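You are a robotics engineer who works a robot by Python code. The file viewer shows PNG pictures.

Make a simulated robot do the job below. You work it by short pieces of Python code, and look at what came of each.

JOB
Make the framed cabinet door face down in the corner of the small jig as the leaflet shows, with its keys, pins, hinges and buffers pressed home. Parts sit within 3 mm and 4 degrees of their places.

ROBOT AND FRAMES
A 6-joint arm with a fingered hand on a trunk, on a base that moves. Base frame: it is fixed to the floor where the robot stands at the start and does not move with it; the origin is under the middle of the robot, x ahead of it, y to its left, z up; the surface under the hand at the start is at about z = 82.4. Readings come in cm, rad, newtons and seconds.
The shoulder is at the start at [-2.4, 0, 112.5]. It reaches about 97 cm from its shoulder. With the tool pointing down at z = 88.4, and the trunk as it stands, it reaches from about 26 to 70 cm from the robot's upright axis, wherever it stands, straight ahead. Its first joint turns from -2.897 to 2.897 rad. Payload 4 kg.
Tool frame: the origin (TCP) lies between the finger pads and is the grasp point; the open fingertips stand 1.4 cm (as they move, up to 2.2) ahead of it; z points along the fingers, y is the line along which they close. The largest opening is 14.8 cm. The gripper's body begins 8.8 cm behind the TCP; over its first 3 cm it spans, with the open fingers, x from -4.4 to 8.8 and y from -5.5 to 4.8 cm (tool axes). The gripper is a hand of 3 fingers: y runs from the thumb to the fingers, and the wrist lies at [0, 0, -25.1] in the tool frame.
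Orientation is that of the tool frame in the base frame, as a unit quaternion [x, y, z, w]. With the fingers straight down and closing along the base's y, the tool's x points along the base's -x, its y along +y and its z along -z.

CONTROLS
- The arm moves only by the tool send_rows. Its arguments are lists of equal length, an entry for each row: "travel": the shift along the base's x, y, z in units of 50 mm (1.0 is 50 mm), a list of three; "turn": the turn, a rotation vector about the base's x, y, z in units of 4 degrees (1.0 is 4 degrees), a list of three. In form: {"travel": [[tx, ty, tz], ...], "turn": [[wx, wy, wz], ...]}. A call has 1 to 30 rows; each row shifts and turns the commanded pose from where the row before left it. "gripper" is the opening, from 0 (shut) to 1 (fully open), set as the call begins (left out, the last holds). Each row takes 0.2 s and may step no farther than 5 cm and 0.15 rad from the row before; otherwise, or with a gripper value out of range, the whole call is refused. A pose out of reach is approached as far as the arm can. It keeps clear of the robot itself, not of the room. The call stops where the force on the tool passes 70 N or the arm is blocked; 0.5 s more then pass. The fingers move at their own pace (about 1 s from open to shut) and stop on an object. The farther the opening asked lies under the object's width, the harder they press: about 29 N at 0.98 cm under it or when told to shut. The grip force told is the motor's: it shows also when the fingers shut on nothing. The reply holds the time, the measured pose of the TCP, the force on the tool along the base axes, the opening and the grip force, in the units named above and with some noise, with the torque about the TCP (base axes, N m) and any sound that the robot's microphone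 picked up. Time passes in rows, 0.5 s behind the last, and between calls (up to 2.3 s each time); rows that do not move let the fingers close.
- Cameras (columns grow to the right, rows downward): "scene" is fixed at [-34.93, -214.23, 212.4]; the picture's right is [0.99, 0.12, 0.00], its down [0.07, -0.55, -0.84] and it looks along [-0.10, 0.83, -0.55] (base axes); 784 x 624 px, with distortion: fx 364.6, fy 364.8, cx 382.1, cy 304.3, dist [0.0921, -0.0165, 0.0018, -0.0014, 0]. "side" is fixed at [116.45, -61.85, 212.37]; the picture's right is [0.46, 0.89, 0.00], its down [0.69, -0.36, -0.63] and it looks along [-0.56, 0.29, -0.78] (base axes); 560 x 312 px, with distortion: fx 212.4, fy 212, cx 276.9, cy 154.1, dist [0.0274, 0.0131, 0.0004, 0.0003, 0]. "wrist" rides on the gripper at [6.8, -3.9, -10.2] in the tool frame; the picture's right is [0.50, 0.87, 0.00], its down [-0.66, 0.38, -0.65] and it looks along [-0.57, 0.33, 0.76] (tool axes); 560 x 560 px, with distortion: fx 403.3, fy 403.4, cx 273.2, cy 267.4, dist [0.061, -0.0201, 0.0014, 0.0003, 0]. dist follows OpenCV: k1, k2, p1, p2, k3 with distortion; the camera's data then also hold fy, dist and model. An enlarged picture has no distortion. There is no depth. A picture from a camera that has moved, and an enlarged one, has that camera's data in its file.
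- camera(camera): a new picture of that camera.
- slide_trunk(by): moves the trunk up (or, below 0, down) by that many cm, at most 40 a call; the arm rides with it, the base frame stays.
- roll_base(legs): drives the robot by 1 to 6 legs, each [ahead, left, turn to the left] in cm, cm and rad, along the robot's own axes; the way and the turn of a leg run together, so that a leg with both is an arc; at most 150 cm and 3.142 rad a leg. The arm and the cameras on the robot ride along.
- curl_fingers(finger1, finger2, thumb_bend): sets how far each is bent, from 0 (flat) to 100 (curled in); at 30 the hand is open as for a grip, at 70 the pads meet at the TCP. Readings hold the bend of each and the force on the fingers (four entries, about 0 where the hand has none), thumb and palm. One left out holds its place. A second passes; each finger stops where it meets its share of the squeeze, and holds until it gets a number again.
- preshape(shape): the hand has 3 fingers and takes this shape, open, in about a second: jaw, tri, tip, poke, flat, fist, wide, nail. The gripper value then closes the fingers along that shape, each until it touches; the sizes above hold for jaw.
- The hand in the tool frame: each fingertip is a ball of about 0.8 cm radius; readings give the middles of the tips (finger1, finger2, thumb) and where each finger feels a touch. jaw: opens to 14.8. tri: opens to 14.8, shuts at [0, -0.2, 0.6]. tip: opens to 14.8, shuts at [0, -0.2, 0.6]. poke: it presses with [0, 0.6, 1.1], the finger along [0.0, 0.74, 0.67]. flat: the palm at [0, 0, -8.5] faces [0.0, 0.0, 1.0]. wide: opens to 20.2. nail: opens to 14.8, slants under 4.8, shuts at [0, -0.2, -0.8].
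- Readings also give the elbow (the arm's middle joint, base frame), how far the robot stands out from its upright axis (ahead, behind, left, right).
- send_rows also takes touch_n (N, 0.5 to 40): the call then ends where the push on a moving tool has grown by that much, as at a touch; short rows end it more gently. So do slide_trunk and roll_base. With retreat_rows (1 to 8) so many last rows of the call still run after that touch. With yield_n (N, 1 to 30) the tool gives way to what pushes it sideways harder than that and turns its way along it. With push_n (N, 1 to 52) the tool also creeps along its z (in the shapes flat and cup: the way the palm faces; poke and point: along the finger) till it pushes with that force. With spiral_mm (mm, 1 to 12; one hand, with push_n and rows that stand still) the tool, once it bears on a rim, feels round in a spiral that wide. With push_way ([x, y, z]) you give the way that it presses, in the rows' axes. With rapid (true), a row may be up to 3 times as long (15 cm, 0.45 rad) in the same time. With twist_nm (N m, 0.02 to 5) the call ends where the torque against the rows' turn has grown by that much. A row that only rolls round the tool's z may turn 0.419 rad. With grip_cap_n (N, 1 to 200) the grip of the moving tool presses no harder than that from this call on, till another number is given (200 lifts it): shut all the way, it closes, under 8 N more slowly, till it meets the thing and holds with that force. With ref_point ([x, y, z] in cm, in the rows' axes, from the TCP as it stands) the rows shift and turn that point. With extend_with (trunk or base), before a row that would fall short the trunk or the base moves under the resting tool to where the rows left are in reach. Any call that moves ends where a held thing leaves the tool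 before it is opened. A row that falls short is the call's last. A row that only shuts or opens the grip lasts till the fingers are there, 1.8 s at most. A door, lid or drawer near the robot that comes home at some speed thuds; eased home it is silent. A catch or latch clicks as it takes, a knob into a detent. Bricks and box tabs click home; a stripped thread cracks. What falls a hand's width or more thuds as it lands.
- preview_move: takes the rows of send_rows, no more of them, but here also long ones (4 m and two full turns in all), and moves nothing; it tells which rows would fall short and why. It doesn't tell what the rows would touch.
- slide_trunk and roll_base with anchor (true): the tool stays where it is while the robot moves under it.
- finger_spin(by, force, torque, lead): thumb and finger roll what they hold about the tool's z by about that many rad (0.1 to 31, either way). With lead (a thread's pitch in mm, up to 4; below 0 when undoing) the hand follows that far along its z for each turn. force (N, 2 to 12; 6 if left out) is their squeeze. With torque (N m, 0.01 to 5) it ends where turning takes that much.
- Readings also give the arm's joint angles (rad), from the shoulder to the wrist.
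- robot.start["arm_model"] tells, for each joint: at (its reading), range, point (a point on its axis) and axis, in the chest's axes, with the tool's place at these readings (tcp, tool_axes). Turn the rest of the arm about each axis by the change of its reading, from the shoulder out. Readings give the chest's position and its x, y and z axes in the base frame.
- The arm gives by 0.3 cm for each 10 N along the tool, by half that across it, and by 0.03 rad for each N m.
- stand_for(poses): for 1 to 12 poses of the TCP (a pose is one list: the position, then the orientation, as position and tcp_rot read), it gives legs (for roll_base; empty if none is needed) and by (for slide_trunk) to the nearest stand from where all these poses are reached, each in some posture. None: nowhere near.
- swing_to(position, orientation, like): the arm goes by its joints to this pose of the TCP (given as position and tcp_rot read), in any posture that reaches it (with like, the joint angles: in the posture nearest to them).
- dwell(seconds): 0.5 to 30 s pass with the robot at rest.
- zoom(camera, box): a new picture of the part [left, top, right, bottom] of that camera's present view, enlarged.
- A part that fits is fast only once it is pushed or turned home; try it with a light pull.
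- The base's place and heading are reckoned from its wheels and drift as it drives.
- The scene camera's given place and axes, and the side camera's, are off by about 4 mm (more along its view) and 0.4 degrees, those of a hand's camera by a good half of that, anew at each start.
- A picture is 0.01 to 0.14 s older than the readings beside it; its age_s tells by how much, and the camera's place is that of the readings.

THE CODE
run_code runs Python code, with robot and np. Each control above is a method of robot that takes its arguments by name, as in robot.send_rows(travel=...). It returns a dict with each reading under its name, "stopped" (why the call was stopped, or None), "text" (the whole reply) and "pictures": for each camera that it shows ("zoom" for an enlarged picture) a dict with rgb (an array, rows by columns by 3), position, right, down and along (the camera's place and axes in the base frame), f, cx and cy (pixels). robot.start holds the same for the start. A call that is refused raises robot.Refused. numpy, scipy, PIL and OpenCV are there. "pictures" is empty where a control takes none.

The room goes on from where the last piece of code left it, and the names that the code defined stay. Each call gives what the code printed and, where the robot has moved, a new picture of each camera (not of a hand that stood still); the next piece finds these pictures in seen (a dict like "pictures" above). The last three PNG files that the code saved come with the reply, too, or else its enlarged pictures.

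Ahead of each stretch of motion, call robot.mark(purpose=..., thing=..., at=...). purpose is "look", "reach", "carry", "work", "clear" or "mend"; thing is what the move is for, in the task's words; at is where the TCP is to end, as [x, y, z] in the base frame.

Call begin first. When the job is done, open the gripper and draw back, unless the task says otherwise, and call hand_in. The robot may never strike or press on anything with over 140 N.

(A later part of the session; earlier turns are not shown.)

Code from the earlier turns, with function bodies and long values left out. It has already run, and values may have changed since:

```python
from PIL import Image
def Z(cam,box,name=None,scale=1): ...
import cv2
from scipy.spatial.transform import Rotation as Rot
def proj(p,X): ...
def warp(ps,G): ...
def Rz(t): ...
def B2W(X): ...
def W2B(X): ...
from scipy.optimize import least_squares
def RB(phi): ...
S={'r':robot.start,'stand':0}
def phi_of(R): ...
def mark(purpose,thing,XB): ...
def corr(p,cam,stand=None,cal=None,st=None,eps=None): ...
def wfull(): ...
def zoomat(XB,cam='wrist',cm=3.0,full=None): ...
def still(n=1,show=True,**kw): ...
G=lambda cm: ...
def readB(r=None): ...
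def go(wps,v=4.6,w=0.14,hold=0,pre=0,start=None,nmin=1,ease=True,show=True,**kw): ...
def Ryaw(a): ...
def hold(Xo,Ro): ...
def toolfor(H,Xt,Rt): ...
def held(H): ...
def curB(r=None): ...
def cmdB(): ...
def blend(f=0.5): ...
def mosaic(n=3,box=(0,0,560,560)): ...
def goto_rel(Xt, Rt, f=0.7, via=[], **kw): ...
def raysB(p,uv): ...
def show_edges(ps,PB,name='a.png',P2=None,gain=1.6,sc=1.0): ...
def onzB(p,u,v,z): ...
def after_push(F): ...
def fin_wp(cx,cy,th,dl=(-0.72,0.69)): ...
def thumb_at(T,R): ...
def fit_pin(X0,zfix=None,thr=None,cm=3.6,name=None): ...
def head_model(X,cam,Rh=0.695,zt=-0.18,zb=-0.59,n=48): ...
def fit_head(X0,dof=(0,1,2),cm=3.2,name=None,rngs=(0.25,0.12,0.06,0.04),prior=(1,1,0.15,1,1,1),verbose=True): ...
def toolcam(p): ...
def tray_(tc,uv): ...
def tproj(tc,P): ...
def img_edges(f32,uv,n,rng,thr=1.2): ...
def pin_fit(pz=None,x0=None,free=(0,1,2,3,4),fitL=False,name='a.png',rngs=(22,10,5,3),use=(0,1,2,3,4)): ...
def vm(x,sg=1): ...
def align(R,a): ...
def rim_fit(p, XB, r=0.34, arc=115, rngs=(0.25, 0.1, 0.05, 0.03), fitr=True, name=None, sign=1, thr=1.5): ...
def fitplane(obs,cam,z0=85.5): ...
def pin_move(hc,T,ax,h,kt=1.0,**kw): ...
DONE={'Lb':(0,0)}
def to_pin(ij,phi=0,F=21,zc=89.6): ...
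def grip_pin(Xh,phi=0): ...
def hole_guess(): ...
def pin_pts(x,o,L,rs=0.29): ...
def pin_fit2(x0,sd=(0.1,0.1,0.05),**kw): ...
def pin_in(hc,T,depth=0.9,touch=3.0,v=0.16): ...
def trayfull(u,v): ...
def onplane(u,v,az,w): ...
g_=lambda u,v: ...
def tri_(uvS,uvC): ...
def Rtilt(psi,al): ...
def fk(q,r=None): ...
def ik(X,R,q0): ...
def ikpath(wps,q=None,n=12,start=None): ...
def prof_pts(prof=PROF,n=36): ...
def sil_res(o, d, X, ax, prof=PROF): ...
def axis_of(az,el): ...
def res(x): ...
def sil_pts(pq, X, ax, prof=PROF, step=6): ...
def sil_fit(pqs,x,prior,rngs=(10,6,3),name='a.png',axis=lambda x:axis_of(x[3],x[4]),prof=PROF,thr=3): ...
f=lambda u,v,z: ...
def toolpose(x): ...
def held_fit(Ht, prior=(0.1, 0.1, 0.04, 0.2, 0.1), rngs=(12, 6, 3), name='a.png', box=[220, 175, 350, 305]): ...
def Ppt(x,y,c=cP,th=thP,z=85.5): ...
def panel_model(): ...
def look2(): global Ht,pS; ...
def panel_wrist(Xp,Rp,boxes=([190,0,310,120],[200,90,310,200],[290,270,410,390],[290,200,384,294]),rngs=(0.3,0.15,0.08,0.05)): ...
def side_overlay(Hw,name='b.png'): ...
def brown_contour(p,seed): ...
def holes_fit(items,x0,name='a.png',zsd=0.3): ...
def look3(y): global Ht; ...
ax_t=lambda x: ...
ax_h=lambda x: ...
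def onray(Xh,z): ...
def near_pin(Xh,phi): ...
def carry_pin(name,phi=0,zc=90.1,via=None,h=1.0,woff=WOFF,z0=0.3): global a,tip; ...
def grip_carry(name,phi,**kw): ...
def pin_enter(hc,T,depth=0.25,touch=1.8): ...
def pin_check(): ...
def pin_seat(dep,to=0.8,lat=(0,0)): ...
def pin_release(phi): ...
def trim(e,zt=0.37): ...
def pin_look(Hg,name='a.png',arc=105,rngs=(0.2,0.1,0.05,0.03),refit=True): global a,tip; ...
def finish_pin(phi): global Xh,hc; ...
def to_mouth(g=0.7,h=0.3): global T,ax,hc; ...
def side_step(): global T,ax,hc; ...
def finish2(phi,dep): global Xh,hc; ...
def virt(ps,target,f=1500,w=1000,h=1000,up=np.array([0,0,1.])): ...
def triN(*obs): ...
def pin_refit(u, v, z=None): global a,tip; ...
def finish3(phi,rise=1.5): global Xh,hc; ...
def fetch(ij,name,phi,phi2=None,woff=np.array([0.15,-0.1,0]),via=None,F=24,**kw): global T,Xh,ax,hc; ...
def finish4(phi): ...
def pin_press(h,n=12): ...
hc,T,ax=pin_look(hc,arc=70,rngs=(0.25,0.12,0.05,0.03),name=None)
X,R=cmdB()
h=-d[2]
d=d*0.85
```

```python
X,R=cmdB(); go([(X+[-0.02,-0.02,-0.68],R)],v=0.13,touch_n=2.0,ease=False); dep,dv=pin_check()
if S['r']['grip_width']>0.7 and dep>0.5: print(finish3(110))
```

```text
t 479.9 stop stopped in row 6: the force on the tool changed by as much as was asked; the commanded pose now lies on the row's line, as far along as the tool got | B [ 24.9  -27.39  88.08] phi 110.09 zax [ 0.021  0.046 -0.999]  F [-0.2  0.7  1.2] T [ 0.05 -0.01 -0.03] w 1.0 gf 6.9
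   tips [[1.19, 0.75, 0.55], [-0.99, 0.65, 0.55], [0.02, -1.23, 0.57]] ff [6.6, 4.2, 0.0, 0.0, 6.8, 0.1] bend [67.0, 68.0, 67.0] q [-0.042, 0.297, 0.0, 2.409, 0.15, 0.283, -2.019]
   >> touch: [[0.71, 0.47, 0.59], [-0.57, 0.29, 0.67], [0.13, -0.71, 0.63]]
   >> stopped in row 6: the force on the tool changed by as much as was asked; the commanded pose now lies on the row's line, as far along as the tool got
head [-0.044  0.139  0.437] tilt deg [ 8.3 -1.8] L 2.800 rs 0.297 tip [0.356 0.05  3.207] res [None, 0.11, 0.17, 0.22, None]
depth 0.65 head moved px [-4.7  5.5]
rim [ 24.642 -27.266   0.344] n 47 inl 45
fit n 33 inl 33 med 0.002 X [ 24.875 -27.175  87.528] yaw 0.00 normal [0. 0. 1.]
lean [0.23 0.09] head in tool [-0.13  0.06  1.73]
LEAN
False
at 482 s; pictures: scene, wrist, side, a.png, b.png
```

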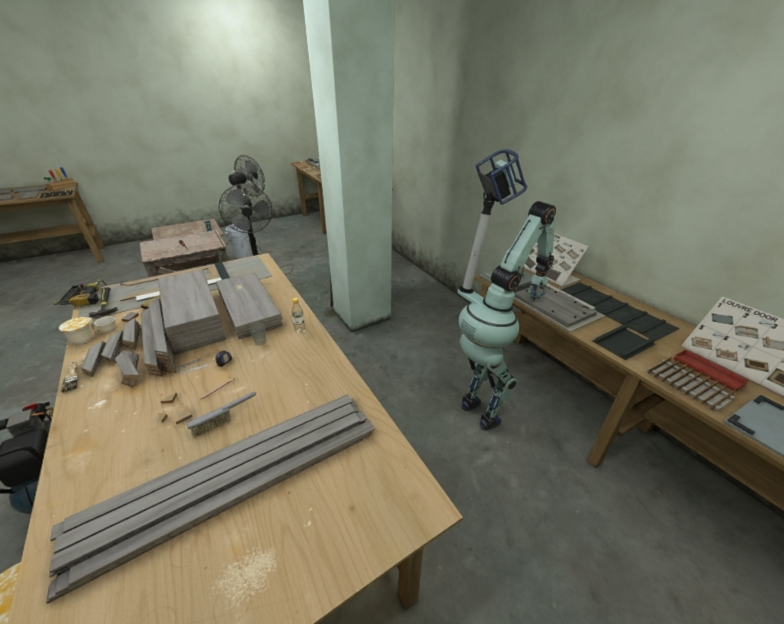

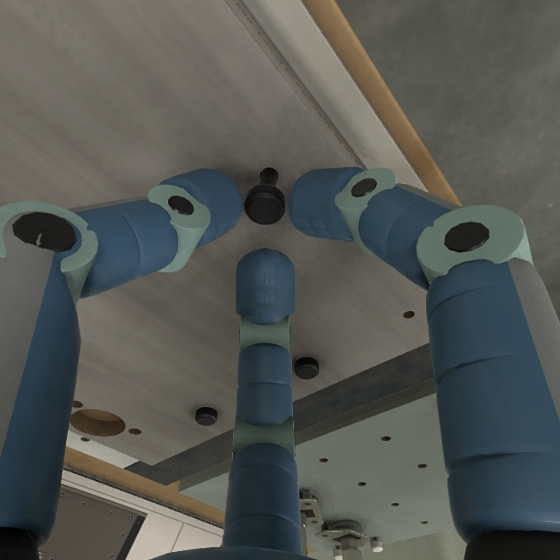

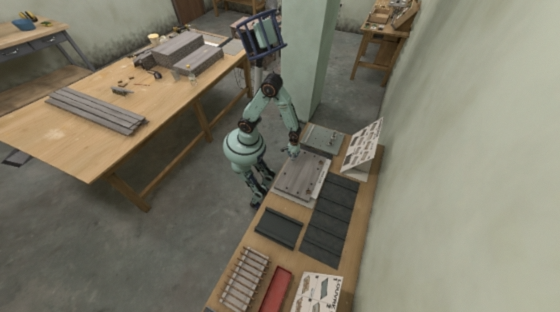

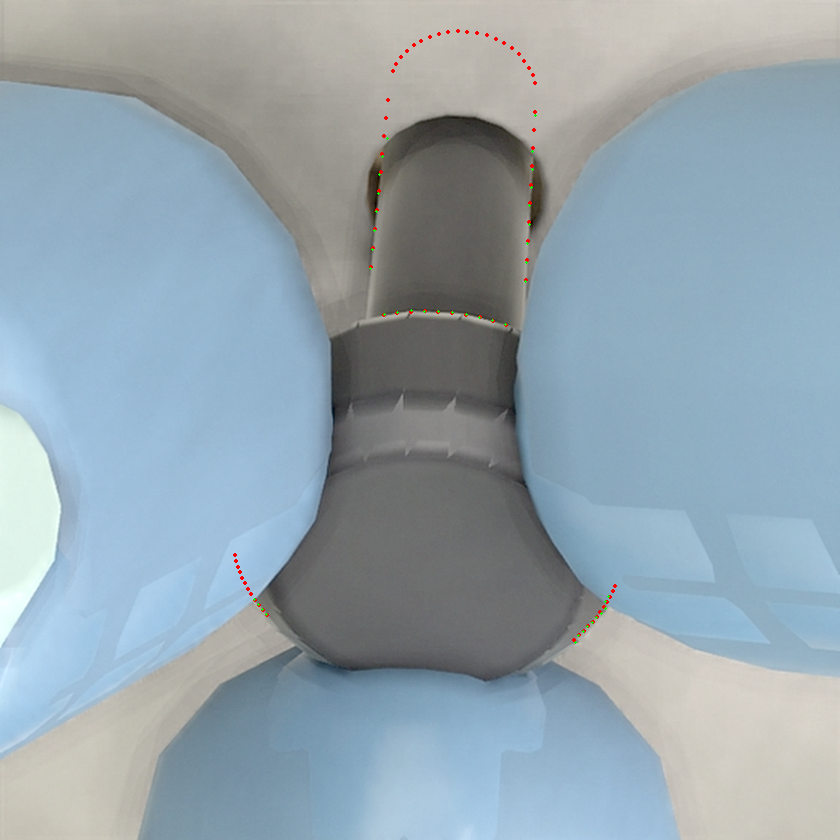

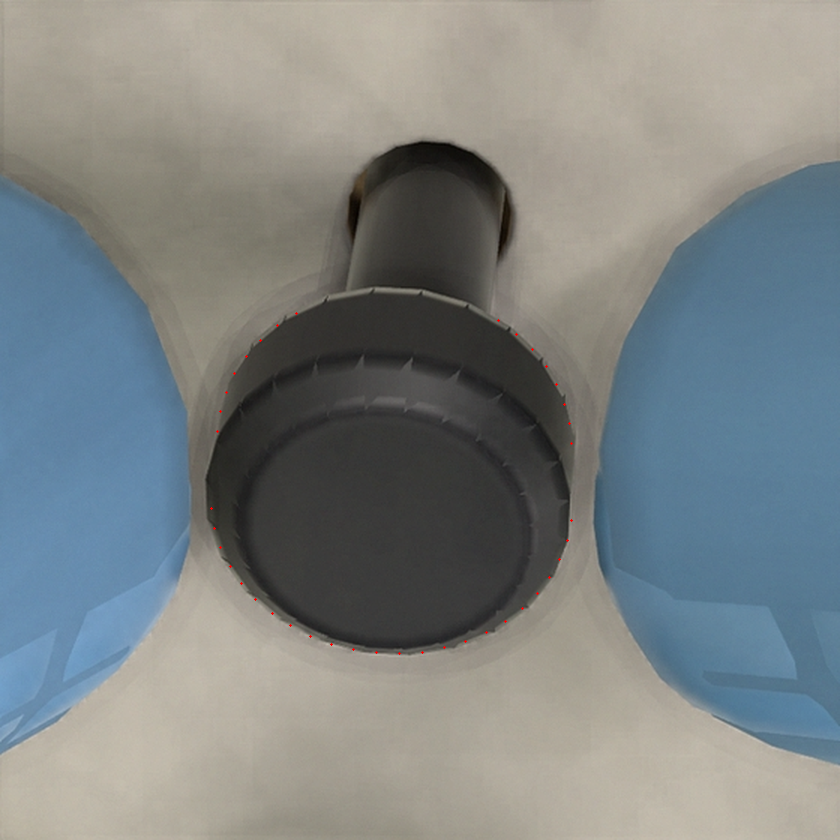

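```python
X,R=cmdB(); Xm,Rm=curB(); d=np.r_[(hc-Rm@np.array([0.0,0.08,0])-Xm)[:2],0]; print(d)
go([(X+d,R)],v=0.06,pre=4,ease=False,gripper=0,grip_cap_n=12,push_n=4,push_way=[0,0,-1])
r=still(10,push_n=25,push_way=[0,0,-1])
p=Z('wrist',[200,130,340,270],'a.png',1.2)
```

```text
[-0.09436957 -0.06329437  0.        ]
t 483.9 stop None | B [ 24.66 -27.36  89.02] phi 109.99 zax [ 0.004 -0.001 -1.   ]  F [ 0.3 -1.7  3.8] T [-0.05  0.04  0.  ] w 0.0 gf 5.0
   tips [[0.66, 0.52, 0.62], [-0.61, 0.5, 0.66], [-0.02, -0.47, 0.72]] ff [0.0, 0.0, 0.0, 0.0, 0.1, 0.0] bend [70.0, 70.0, 70.0] q [-0.08, 0.272, 0.0, 2.4, -0.037, 0.333, -1.803]
t 486.1 stop None | B [ 24.64 -27.36  87.42] phi 109.95 zax [ 0.008 -0.003 -1.   ]  F [-1.7 -2.9 24.8] T [-0.07 -0.06  0.  ] w 0.0 gf 5.1
   tips [[0.64, 0.49, 0.62], [-0.61, 0.5, 0.66], [-0.02, -0.47, 0.72]] ff [0.0, 13.9, 0.1, 0.1, 24.0, 0.0] bend [69.0, 70.0, 70.0] q [-0.08, 0.319, 0.0, 2.402, -0.045, 0.283, -1.792]
   >> mean force: [0.78, -0.57, 13.33]
   >> touch: [-, [-0.35, 0.36, 1.24], [0.06, -0.36, 1.25]]
   >> heard: snap
at 486 s; pictures: scene, wrist, side, a.png
```

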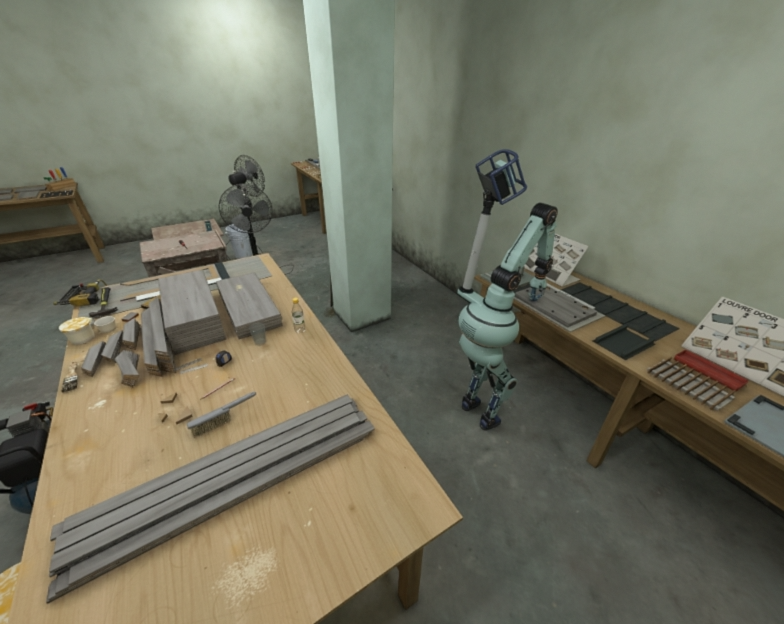

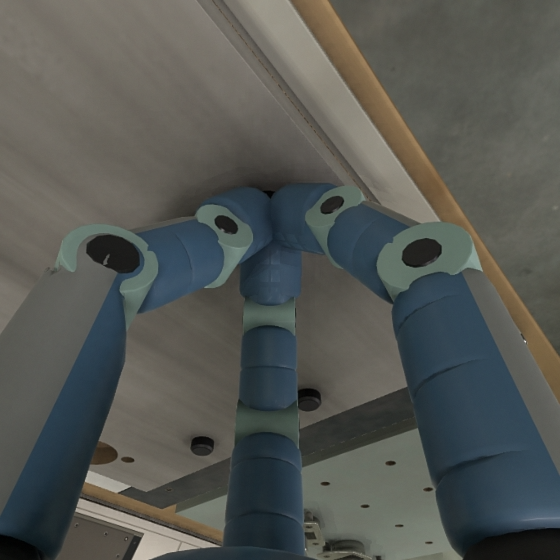

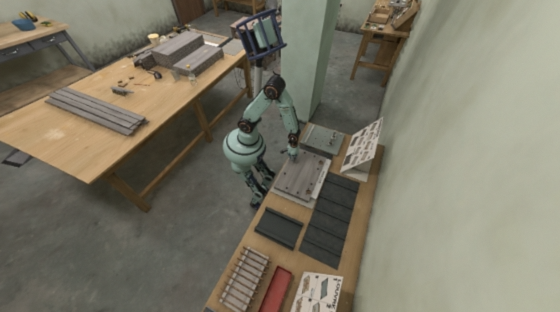

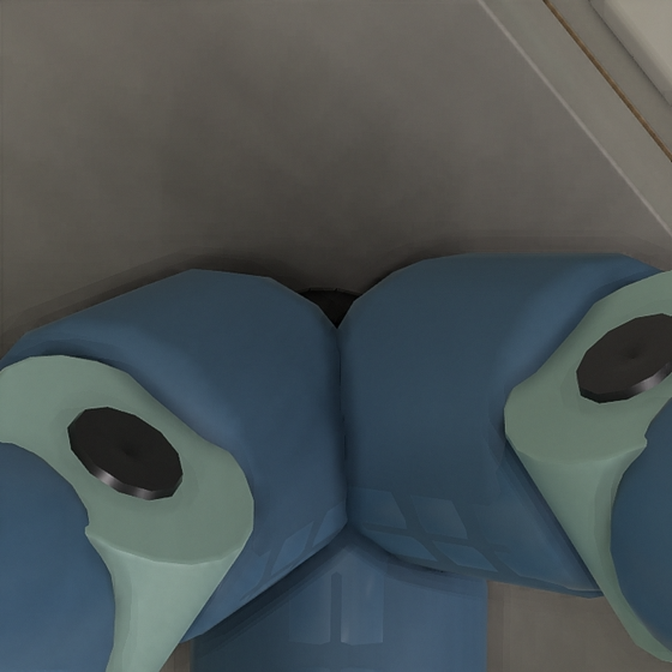

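```python
DONE['Na']=(1,3)
after_push(25); X,R=cmdB(); C1=np.array([45.58,2.02]); mark('reach','hinge',np.r_[C1,88.9])
go([(np.r_[X[:2],88.8],None),([26.5,-24.5,91.5],None),([42,-3.5,94.2],40),(np.r_[C1,93.3],30.3)],v=[1.6,3.5,4.6,2.5],gripper=G(4.2))
blend(0.8); HG1=mosaic(3)
p=Z('wrist',[150,0,400,250],'a.png',2)
```

```text
t 489.6 stop None | B [45.47  1.89 93.84] phi 30.39 zax [ 0.003  0.009 -1.   ]  err [-0.11 -0.13  0.54] [ 9.3 -2.9  1.5] F [-0.6 -0.   0. ] T [ 0.02  0.01 -0.04] w 4.21 gf 0.2
   tips [[2.39, 1.53, 0.58], [-2.49, 1.36, 0.57], [-0.01, -2.92, 0.6]] ff [0.0, 0.0, 0.1, 0.0, 0.0, 0.0] bend [59.0, 59.0, 59.0] q [-0.538, 0.763, 0.0, 1.241, -0.072, 1.018, 0.045]
at 490 s; pictures: scene, wrist, side, a.png
```

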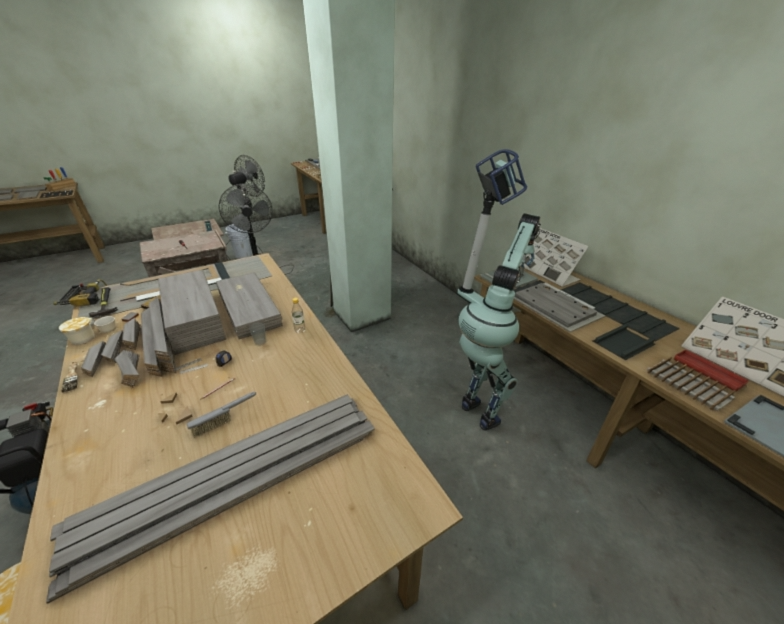

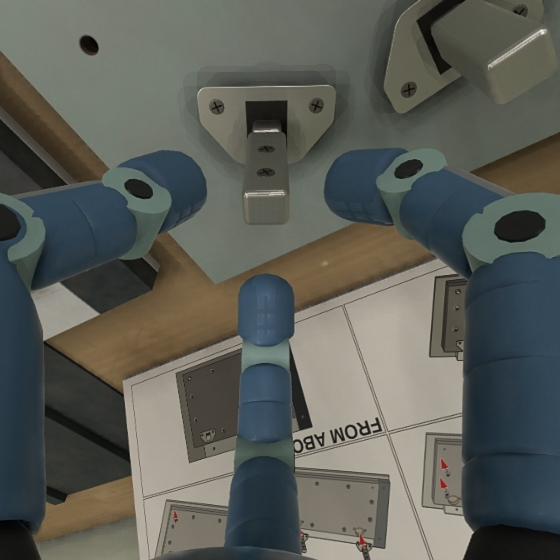

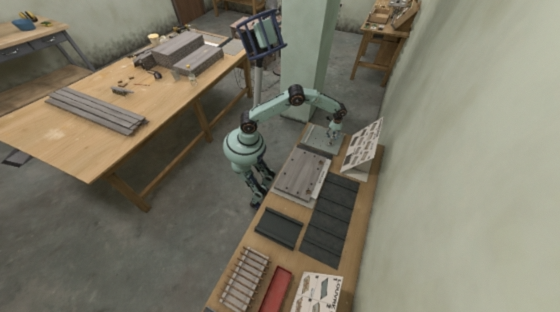

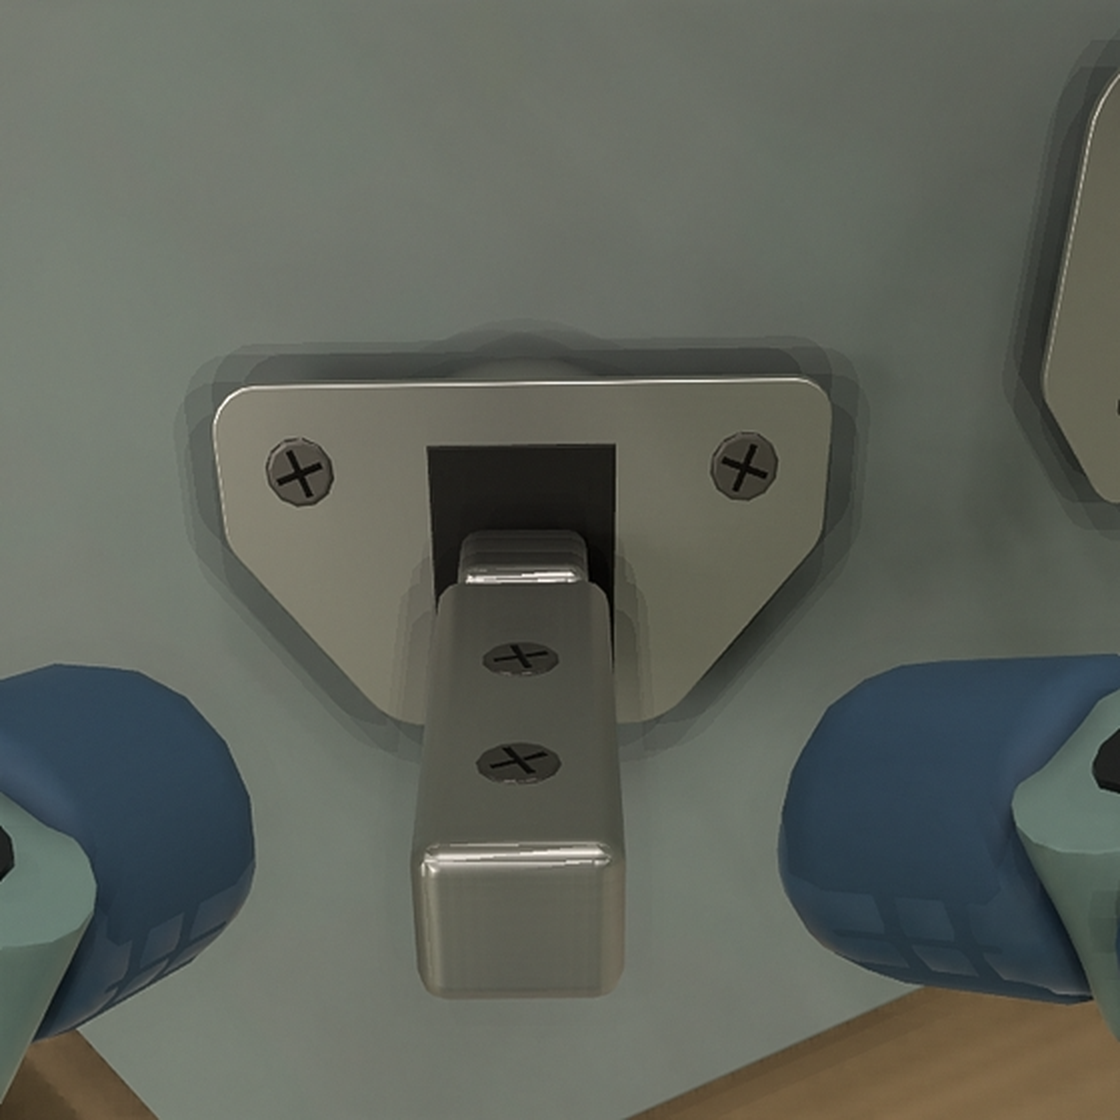

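```python
def screw_at(P,e1,e2,full,r=0.3,half=0.8,dbg=None):
    # centre of a cross-head screw near P in the plane (e1,e2); returns (picture, uv)
    p=zoomat(P,cm=3.0,full=full)
    if p is None: return None
    q=corr(p,'wrist'); s=100; t=np.linspace(-half,half,int(2*half*s)+1); Gd=P+t[:,None,None]*e1+t[None,:,None]*e2; im=warp(q,B2W(Gd)); g=im.astype(float).mean(2)
    best=None; yy,xx=np.mgrid[-30:31,-30:31]/s
    for an in np.radians(np.arange(0,90,4)):
        u=xx*np.cos(an)+yy*np.sin(an); v=-xx*np.sin(an)+yy*np.cos(an); k=(((abs(u)<0.04)&(abs(v)<0.23))|((abs(v)<0.04)&(abs(u)<0.23))).astype(np.float32); m=(np.hypot(xx,yy)<0.29).astype(np.float32)
        c=cv2.matchTemplate((255-g).astype(np.float32),k,cv2.TM_CCOEFF_NORMED,mask=m); c=np.nan_to_num(c,posinf=0,neginf=0); i,j=np.unravel_index(c.argmax(),c.shape)
        if best is None or c[i,j]>best[0]: best=(c[i,j],i,j,c)
    sc,i,j,c=best
    if sc<0.55 or min(i,j)<1 or i>=c.shape[0]-1 or j>=c.shape[1]-1: return None
    di=0.5*(c[i-1,j]-c[i+1,j])/(c[i-1,j]-2*c[i,j]+c[i+1,j]); dj=0.5*(c[i,j-1]-c[i,j+1])/(c[i,j-1]-2*c[i,j]+c[i,j+1])
    Q=P+(-half+(i+30+di)/s)*e1+(-half+(j+30+dj)/s)*e2; return q,proj(q,B2W(Q)),Q,sc
full=wfull(); q0=corr(p,'wrist'); ex=np.array([1.,0,0]); ey=np.array([0,1.,0]); ez=np.array([0,0,1.])
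sL=screw_at(onzB(q0,150,235.5,84.85),ex,ey,full); sR=screw_at(onzB(q0,372,233,84.85),ex,ey,full); print(sL[2:],sR[2:],np.linalg.norm(sL[2]-sR[2]))
cam=W2B(q0['position']); k=4.5/np.linalg.norm(sL[2]-sR[2]); A=cam+(sL[2]-cam)*k; Bq=cam+(sR[2]-cam)*k; O=(A+Bq)/2; ty=(A-Bq)/4.5; nx=np.cross(ty,ez); RH=np.c_[nx,ty,ez]; print('O',O,'n az',np.degrees(np.arctan2(nx[1],nx[0])))
loc=lambda P: (RH.T@(P-O)).round(2)
for nm,uv in (('sqL',(427,447)),('sqR',(616,444)),('edge',(522,381)),('earL',(216,430)),('earR',(831,420)),('kinkL',(226,545)),('narL',(385,712)),('nar',(410,723))): print(nm,loc(onzB(q0,uv[0]/2,uv[1]/2,O[2])))
print('cup bottom',loc(onzB(q0,261,179,O[2]-1.27)))
def onn(uv,n):
    o,d=raysB(q0,np.array([uv])/2); t=(n-(o-O)@nx)/(d[0]@nx); return o+t*d[0]
for uv in ((521,658),(518,763)): print([loc(onn(uv,n)) for n in (-0.45,-0.53,-0.6)])
for uv in ((518,997),(413,880),(625,880),(518,850)): print('top',loc(onzB(q0,uv[0]/2,uv[1]/2,O[2]+6.2)))
```

```text
(array([43.69091523,  0.32106538, 84.85      ]), np.float32(0.886786)) (array([45.89907941,  4.30894539, 84.85      ]), np.float32(0.87434036)) 4.5584181512803985
O [44.7230578   2.35817747 85.09234248] n az 151.02587606203747
sqL [0.25 0.94 0.  ]
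sqR [ 0.25 -0.95  0.  ]
edge [ 0.86 -0.02  0.  ]
earL [0.44 3.03 0.  ]
earR [ 0.46 -3.09  0.  ]
kinkL [-0.72  3.08  0.  ]
narL [-2.6   1.57  0.  ]
nar [-2.74  1.3   0.  ]
cup bottom [ 0.71 -0.01 -1.27]
[array([-0.45,  0.  ,  3.41]), array([-0.53,  0.  ,  3.23]), array([-0.6 ,  0.01,  3.08])]
[array([-0.45,  0.01,  5.37]), array([-0.53,  0.02,  5.22]), array([-0.6 ,  0.02,  5.08])]
top [-2.15  0.05  6.2 ]
top [-1.02  0.85  6.2 ]
top [-1.05 -0.82  6.2 ]
top [-0.76  0.02  6.2 ]
at 490 s; pictures: 2769_zoom.png, 2770_zoom.png
```

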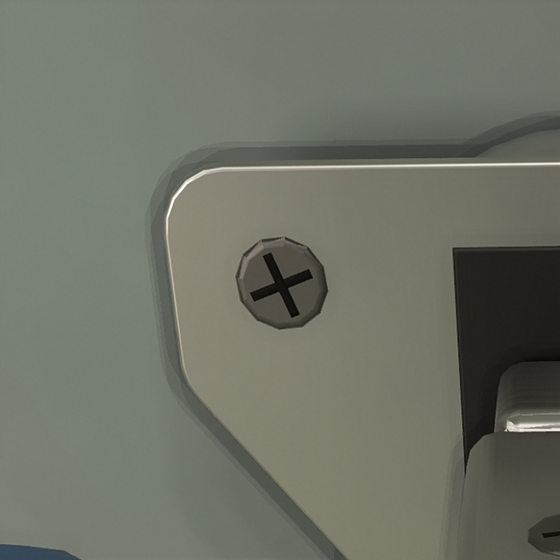

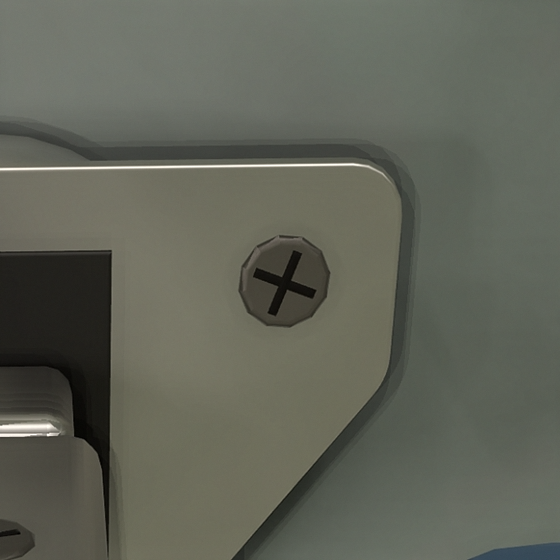

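```python
HP=np.array([[0,2.25,0],[0,-2.25,0],[-0.58,0,3.12],[-0.58,0,5.12]],float)
phi=np.degrees(np.arctan2(nx[1],nx[0]))-120; Xt=O-1.07*nx+[0,0,3.95]-RB(phi)@np.array([-0.02,0.08,0]); print(Xt,phi)
goto_rel(Xt,phi,f=1.0,via=[Xt+[0,0,2.8]],v=[1.5,1.5],gripper=G(3.4))
def hinge_fit(O,RH,dof=range(6),prior=(1,1,1,0.2,0.2,0.3),name='a.png',sq=True):
    full=wfull(); obs=[]
    for i,P in enumerate(HP):
        e1,e2=(RH[:,0],RH[:,1]) if i<2 else (RH[:,2],RH[:,1]); s=screw_at(O+RH@P,e1,e2,full,half=0.75)
        if s is not None: obs.append((P,)+raysB(s[0],np.array([s[1]])))
        print(i,None if s is None else ((s[2]-O-RH@P).round(2),round(float(s[3]),2)),end='; ')
    dof=list(dof)
    def ap(y):
        d=np.zeros(6); d[dof]=y; return O+d[:3],Rot.from_rotvec(d[3:]).as_matrix()@RH
    def f(y):
        On,Rn=ap(y); return np.r_[np.concatenate([np.cross(On+Rn@P-o,d[0]/np.linalg.norm(d[0])) for P,o,d in obs])/0.005,y/np.array(prior)[dof]]
    s=least_squares(f,np.zeros(len(dof))); On,Rn=ap(s.x)
    print('\nhinge',On.round(3),'az %.2f'%np.degrees(np.arctan2(Rn[1,0],Rn[0,0])),'up',Rn[:,2].round(3),'res',np.linalg.norm(s.fun[:3*len(obs)].reshape(-1,3),axis=1).round(1)*0.005)
    if name:
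        p=Z('wrist',[160,80,380,300]); show_edges([corr(p,'wrist')],On+HP@Rn.T,name,gain=1.5,sc=1.6)
    return On,Rn
O1,R1=hinge_fit(O-[0,0,0.2],RH); X,R=curB(); print('grip point in tool',(R.T@(O1-1.07*R1[:,0]+3.35*R1[:,2]-X)).round(2))
```

```text
[45.5802718   1.81575856 89.04234248] 31.02587606203747
t 491.1 stop None | B [45.5   2.03 88.72] phi 30.87 zax [-0.001  0.003 -1.   ]  err [-0.13  0.17 -0.19] [ 3.7  0.9 -2.6] F [ 0.   0.7 -0.2] T [ 0.03  0.   -0.01] w 3.33 gf 0.0
   tips [[2.2, 1.25, 0.59], [-2.07, 1.13, 0.62], [0.01, -2.47, 0.56]] ff [0.1, 0.0, 0.1, 0.0, 0.0, 0.1] bend [61.0, 61.0, 61.0] q [-0.536, 0.841, 0.0, 1.244, -0.08, 0.942, 0.044]
0 (array([ 0.01, -0.03,  0.  ]), 0.86); 1 (array([ 0.  , -0.03,  0.  ]), 0.88); 2 (array([-0.01, -0.02, -0.03]), 0.85); 3 (array([-0.01, -0.02, -0.04]), 0.85); 
hinge [44.72   2.332 84.907] az 151.10 up [-0.01   0.007  1.   ] res [0.0005 0.0005 0.003  0.002 ]
grip point in tool [-0.23  0.01  0.45]
at 491 s; pictures: scene, wrist, side, a.png
```

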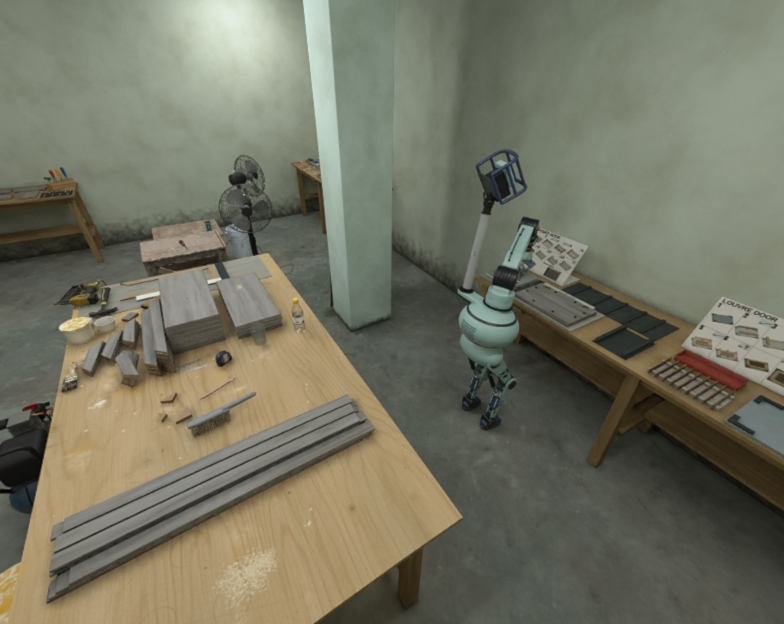

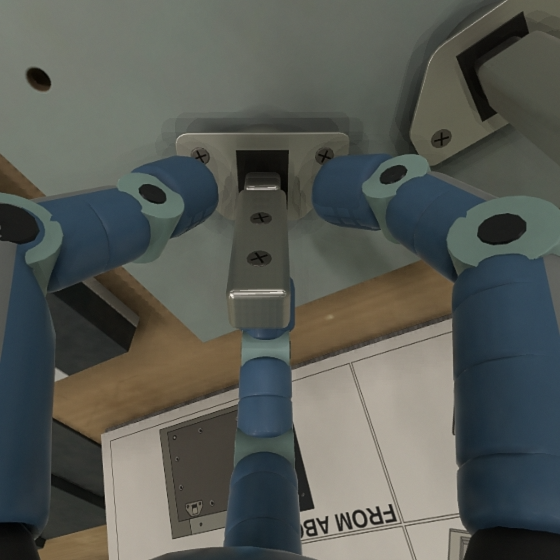

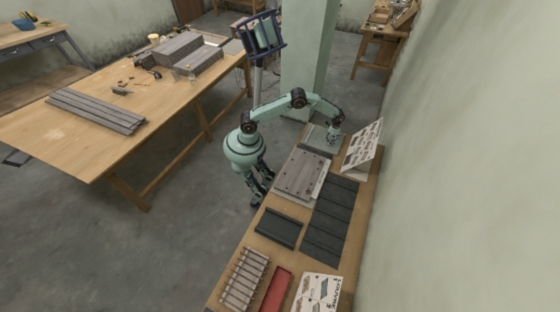

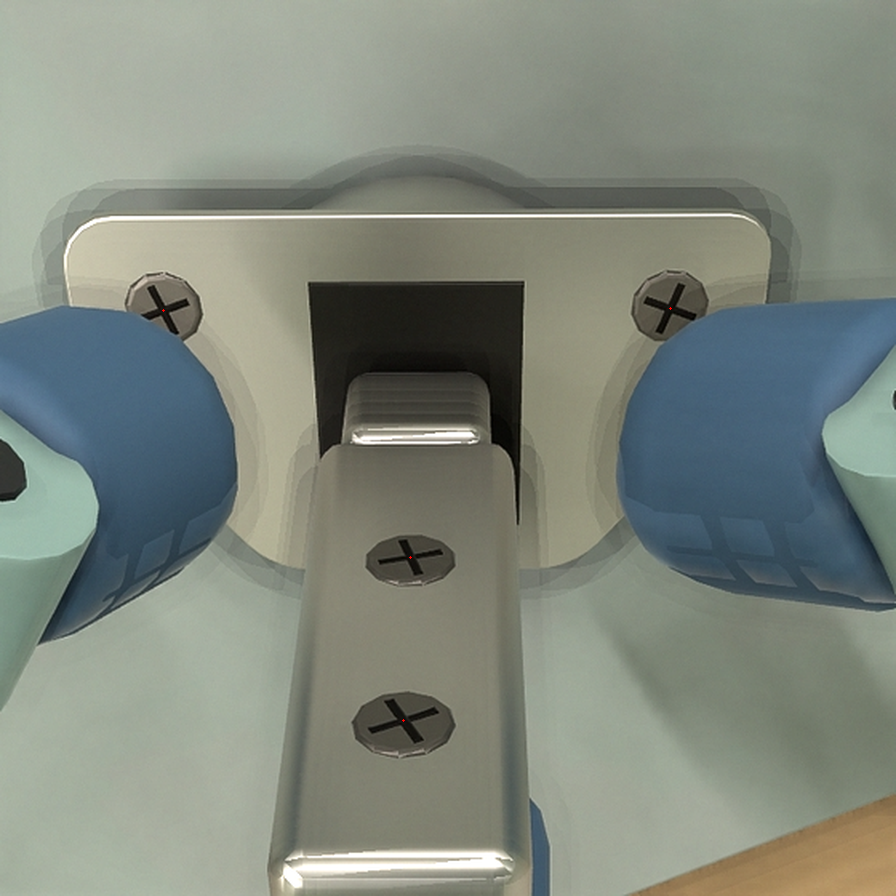

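```python
cam=W2B(corr(wfull(),'wrist')['position']); Rv=Ryaw(151.1) if False else Rz(np.arctan2(R1[1,0],R1[0,0]))
for i in (2,3):
    P=O1+R1@HP[i]; c=Rv.T@(cam-O1); d=Rv.T@(P-cam); t=(-0.56-c[0])/d[0]; HP[i]=c+t*d; HP[i][1]=0
print(HP.round(3)); R1=Rv
X,R=cmdB(); d=R@np.array([-0.2,-0.07,0])
go([(X+d,R)],nmin=1,hold=4,gripper=0,grip_cap_n=14)
O1,R1=hinge_fit(O1,R1); X,R=curB(); print('grip point in tool',(R.T@(O1-1.07*R1[:,0]+3.35*R1[:,2]-X)).round(2))
```

```text
[[ 0.     2.25   0.   ]
 [ 0.    -2.25   0.   ]
 [-0.56   0.     3.1  ]
 [-0.56   0.     5.076]]
t 492.4 stop None | B [45.43  1.8  88.73] phi 30.84 zax [-0.003  0.003 -1.   ]  err [-0.24  0.15 -0.19] [ 4.6  2.6 -3.1] F [ 1.1 -0.1  0.5] T [0.01 0.01 0.  ] w 1.59 gf 10.5
   tips [[1.44, 0.85, 0.61], [-1.28, 0.76, 0.61], [0.0, -1.51, 0.41]] ff [9.8, 9.6, 0.0, 0.0, 9.3, 0.1] bend [66.0, 66.0, 65.0] q [-0.532, 0.836, 0.0, 1.251, -0.08, 0.941, 0.04]
   >> mean force: [0.28, 0.18, 0.02]
   >> touch: [[0.85, 0.52, 0.66], [-0.95, 0.48, 0.63], [0.14, -0.98, 0.57]]
0 (array([-0.26,  0.13,  0.  ]), 0.89); 1 (array([-0.15,  0.07,  0.  ]), 0.88); 2 (array([-0.02, -0.03, -0.28]), 0.82); 3 (array([-0.02, -0.04, -0.17]), 0.86); 
hinge [44.514  2.434 84.912] az 149.50 up [ 0.016 -0.011  1.   ] res [0.0005 0.0005 0.0025 0.0015]
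grip point in tool [0.01 0.08 0.49]
at 492 s; pictures: scene, wrist, side, a.png
```

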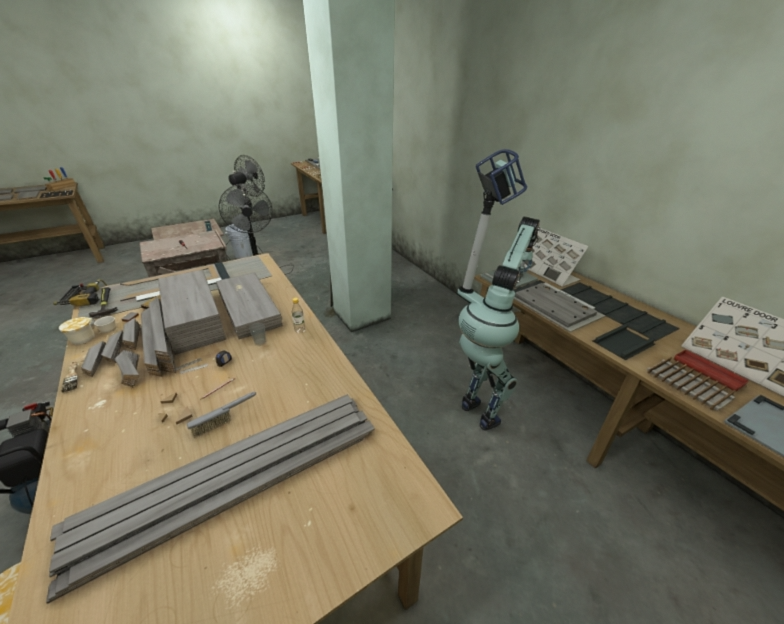

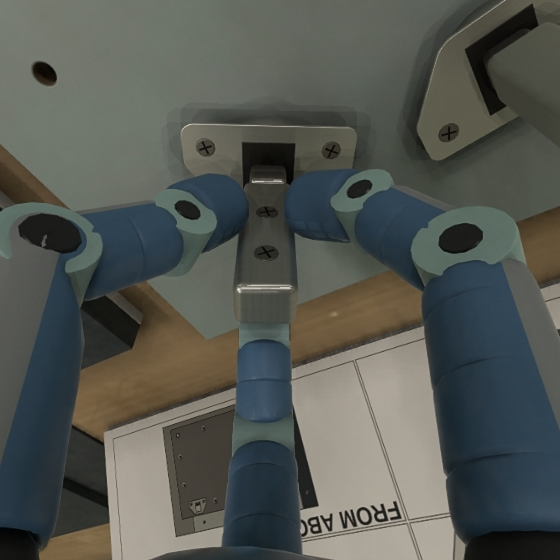

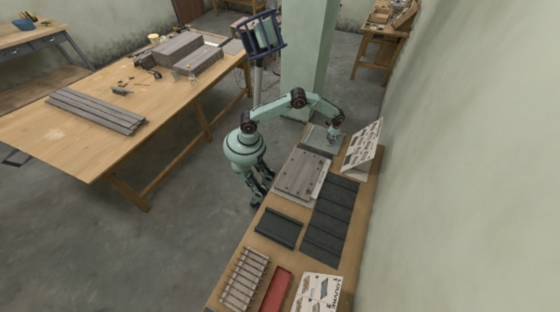

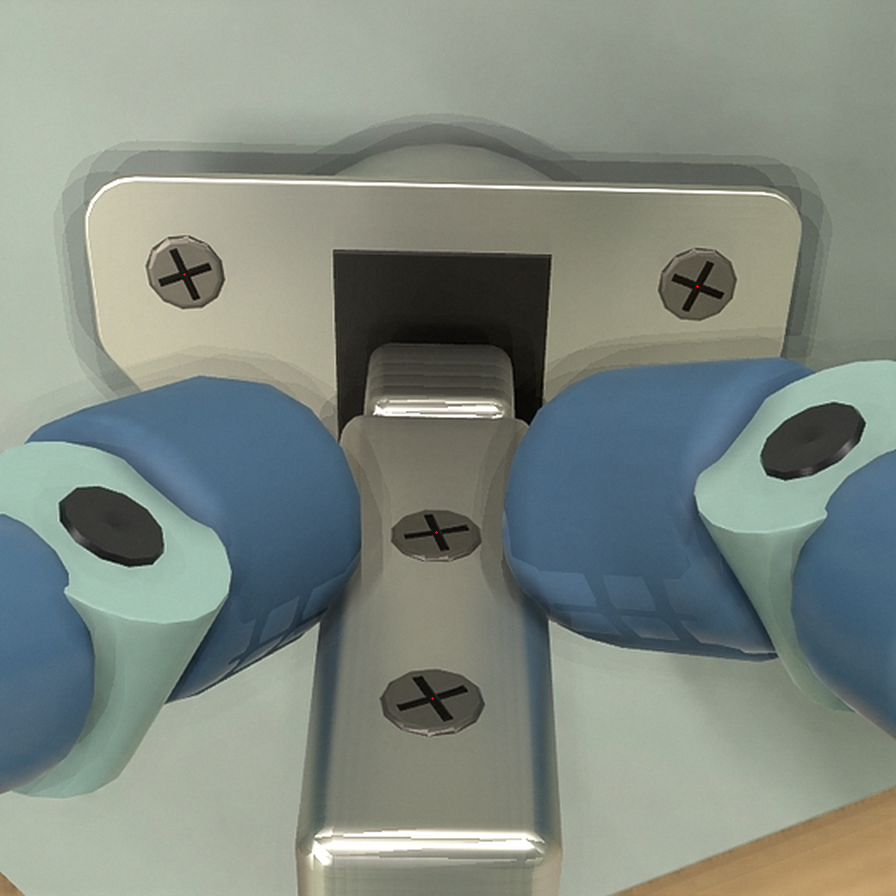

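```python
Hh=hold(O1,R1); RT=Rz(np.radians(180.3)); OT=Ppt(-13.5,9.39)+[0.08,-0.12,0]; print(OT)
Xt,Rt=toolfor(Hh,OT+[0,0,1.3+1.7],RT); print(Xt,phi_of(Rt),Rt[:,2])
X,R=cmdB(); mark('carry','hinge',Xt-[0,0,2.8])
go([(X+[0,0,1.5],R),(X+[0,-1.5,3.9],R),(Xt+[0,2.5,0.5],Rt),(Xt,Rt)],v=[1.0,2.2,3.8,1.5],hold=1)
blend(0.6)
O1,R1=hinge_fit(*held(Hh)); Hh=hold(O1,R1)
p=Z('wrist',[170,60,370,260],'b.png',1.8)
```

```text
[ 44.12918577 -20.68101935  85.5       ]
[ 45.16279354 -20.75134778  92.3350532 ] 61.6424284238252 [ 1.51347546e-02  2.23651298e-04 -9.99885435e-01]
t 495.0 stop None | B [ 45.31 -20.49  92.27] phi 61.72 zax [ 0.015  0.002 -1.   ]  err [ 0.15  0.26 -0.06] [1.7 0.  1.3] F [-0.3 -0.3 -0.6] T [-0.04  0.    0.02] w 1.55 gf 14.1
   tips [[1.44, 0.85, 0.61], [-1.28, 0.76, 0.61], [0.0, -1.51, 0.41]] ff [12.5, 12.4, 0.1, 0.1, 11.1, 0.0] bend [66.0, 67.0, 66.0] q [-0.176, 0.567, 0.0, 1.648, -0.035, 0.78, -0.876]
   >> touch: [[0.91, 0.67, 0.59], [-0.81, 0.47, 0.68], [0.1, -0.95, 0.52]]
0 (array([-0.  ,  0.02,  0.  ]), 0.88); 1 (array([0.07, 0.02, 0.  ]), 0.9); 2 (array([-0.  ,  0.03, -0.01]), 0.85); 3 (array([-0.  ,  0.04, -0.04]), 0.84); 
hinge [ 44.311 -20.394  88.426] az 179.29 up [-0.014  0.004  1.   ] res [0.0005 0.0005 0.002  0.0015]
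at 495 s; pictures: scene, wrist, side, a.png, b.png
```

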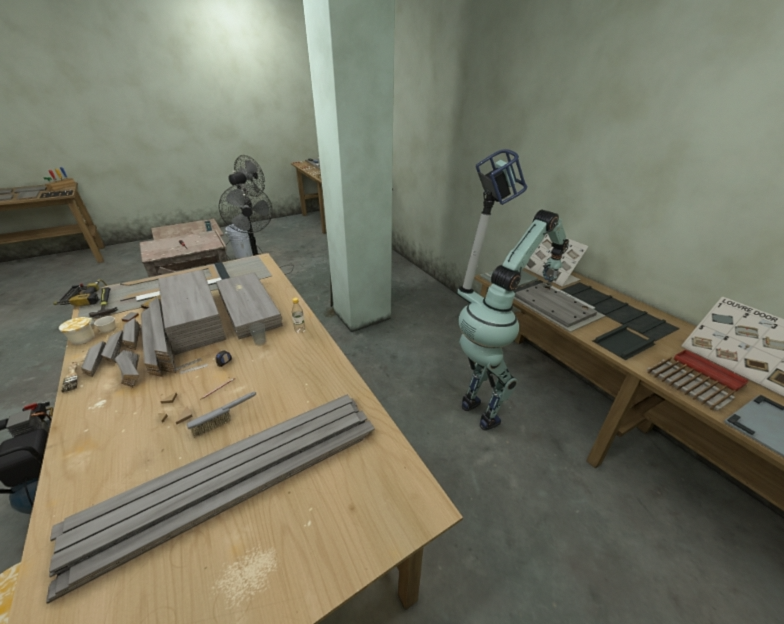

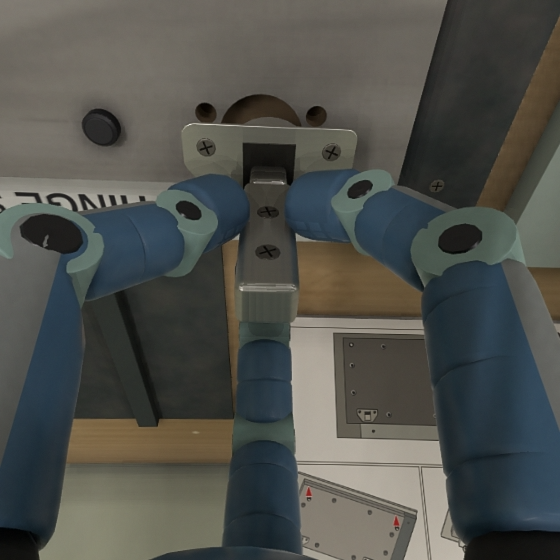

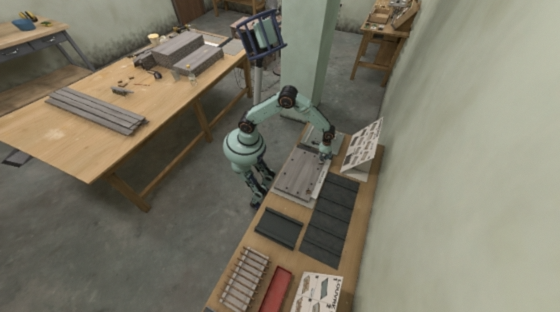

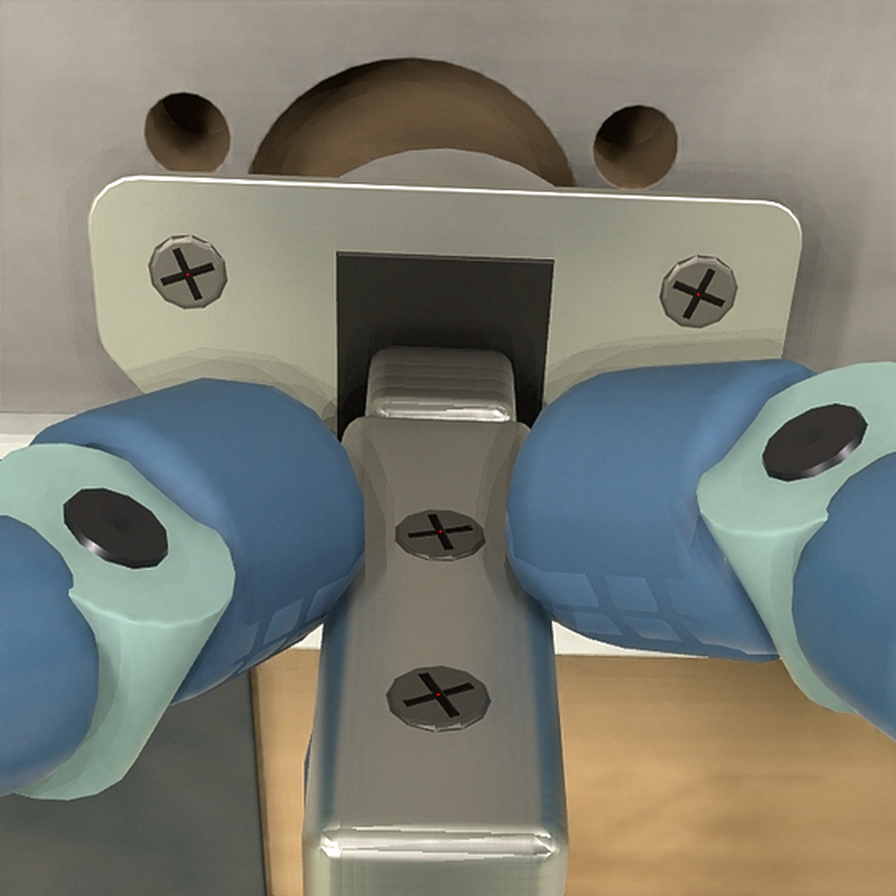

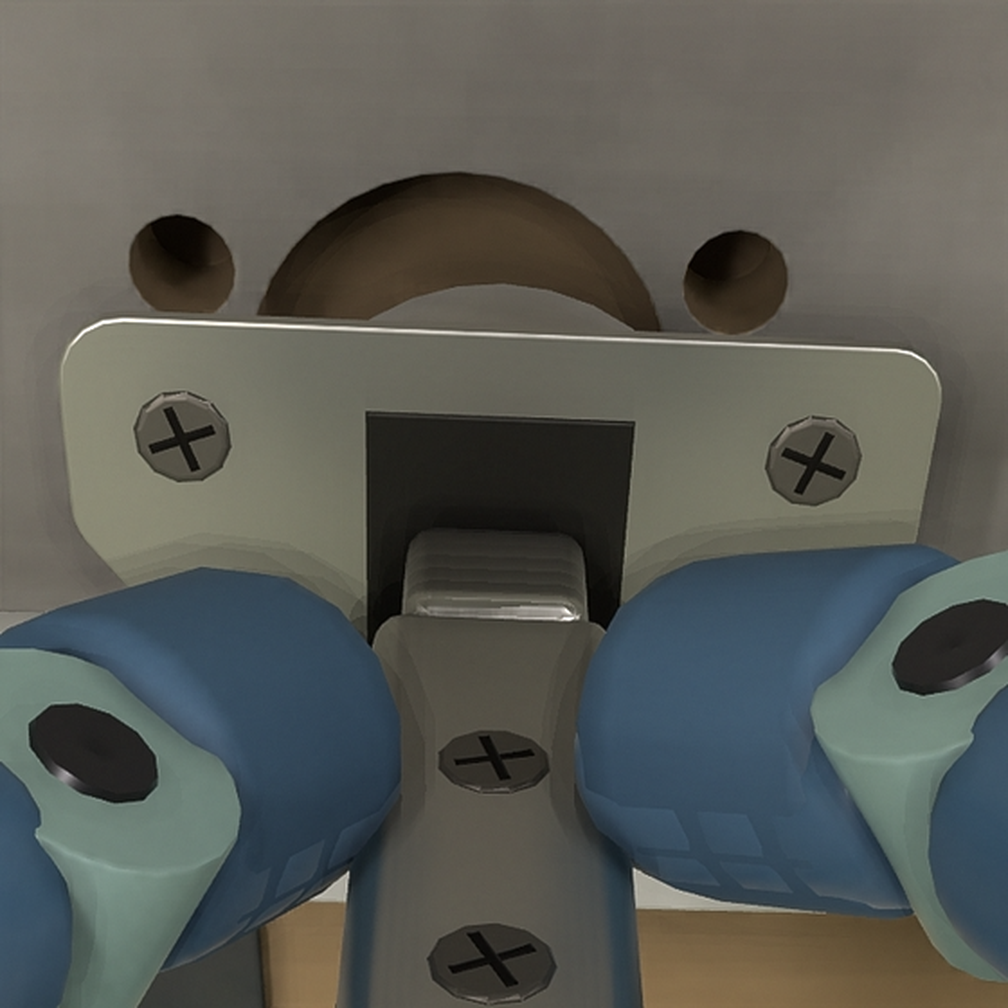

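```python
import inspect
p=wfull(); Image.fromarray(p['rgb']).resize((1120,1120),Image.LANCZOS).save('a.png')
```

```text
at 495 s; pictures: a.png
```

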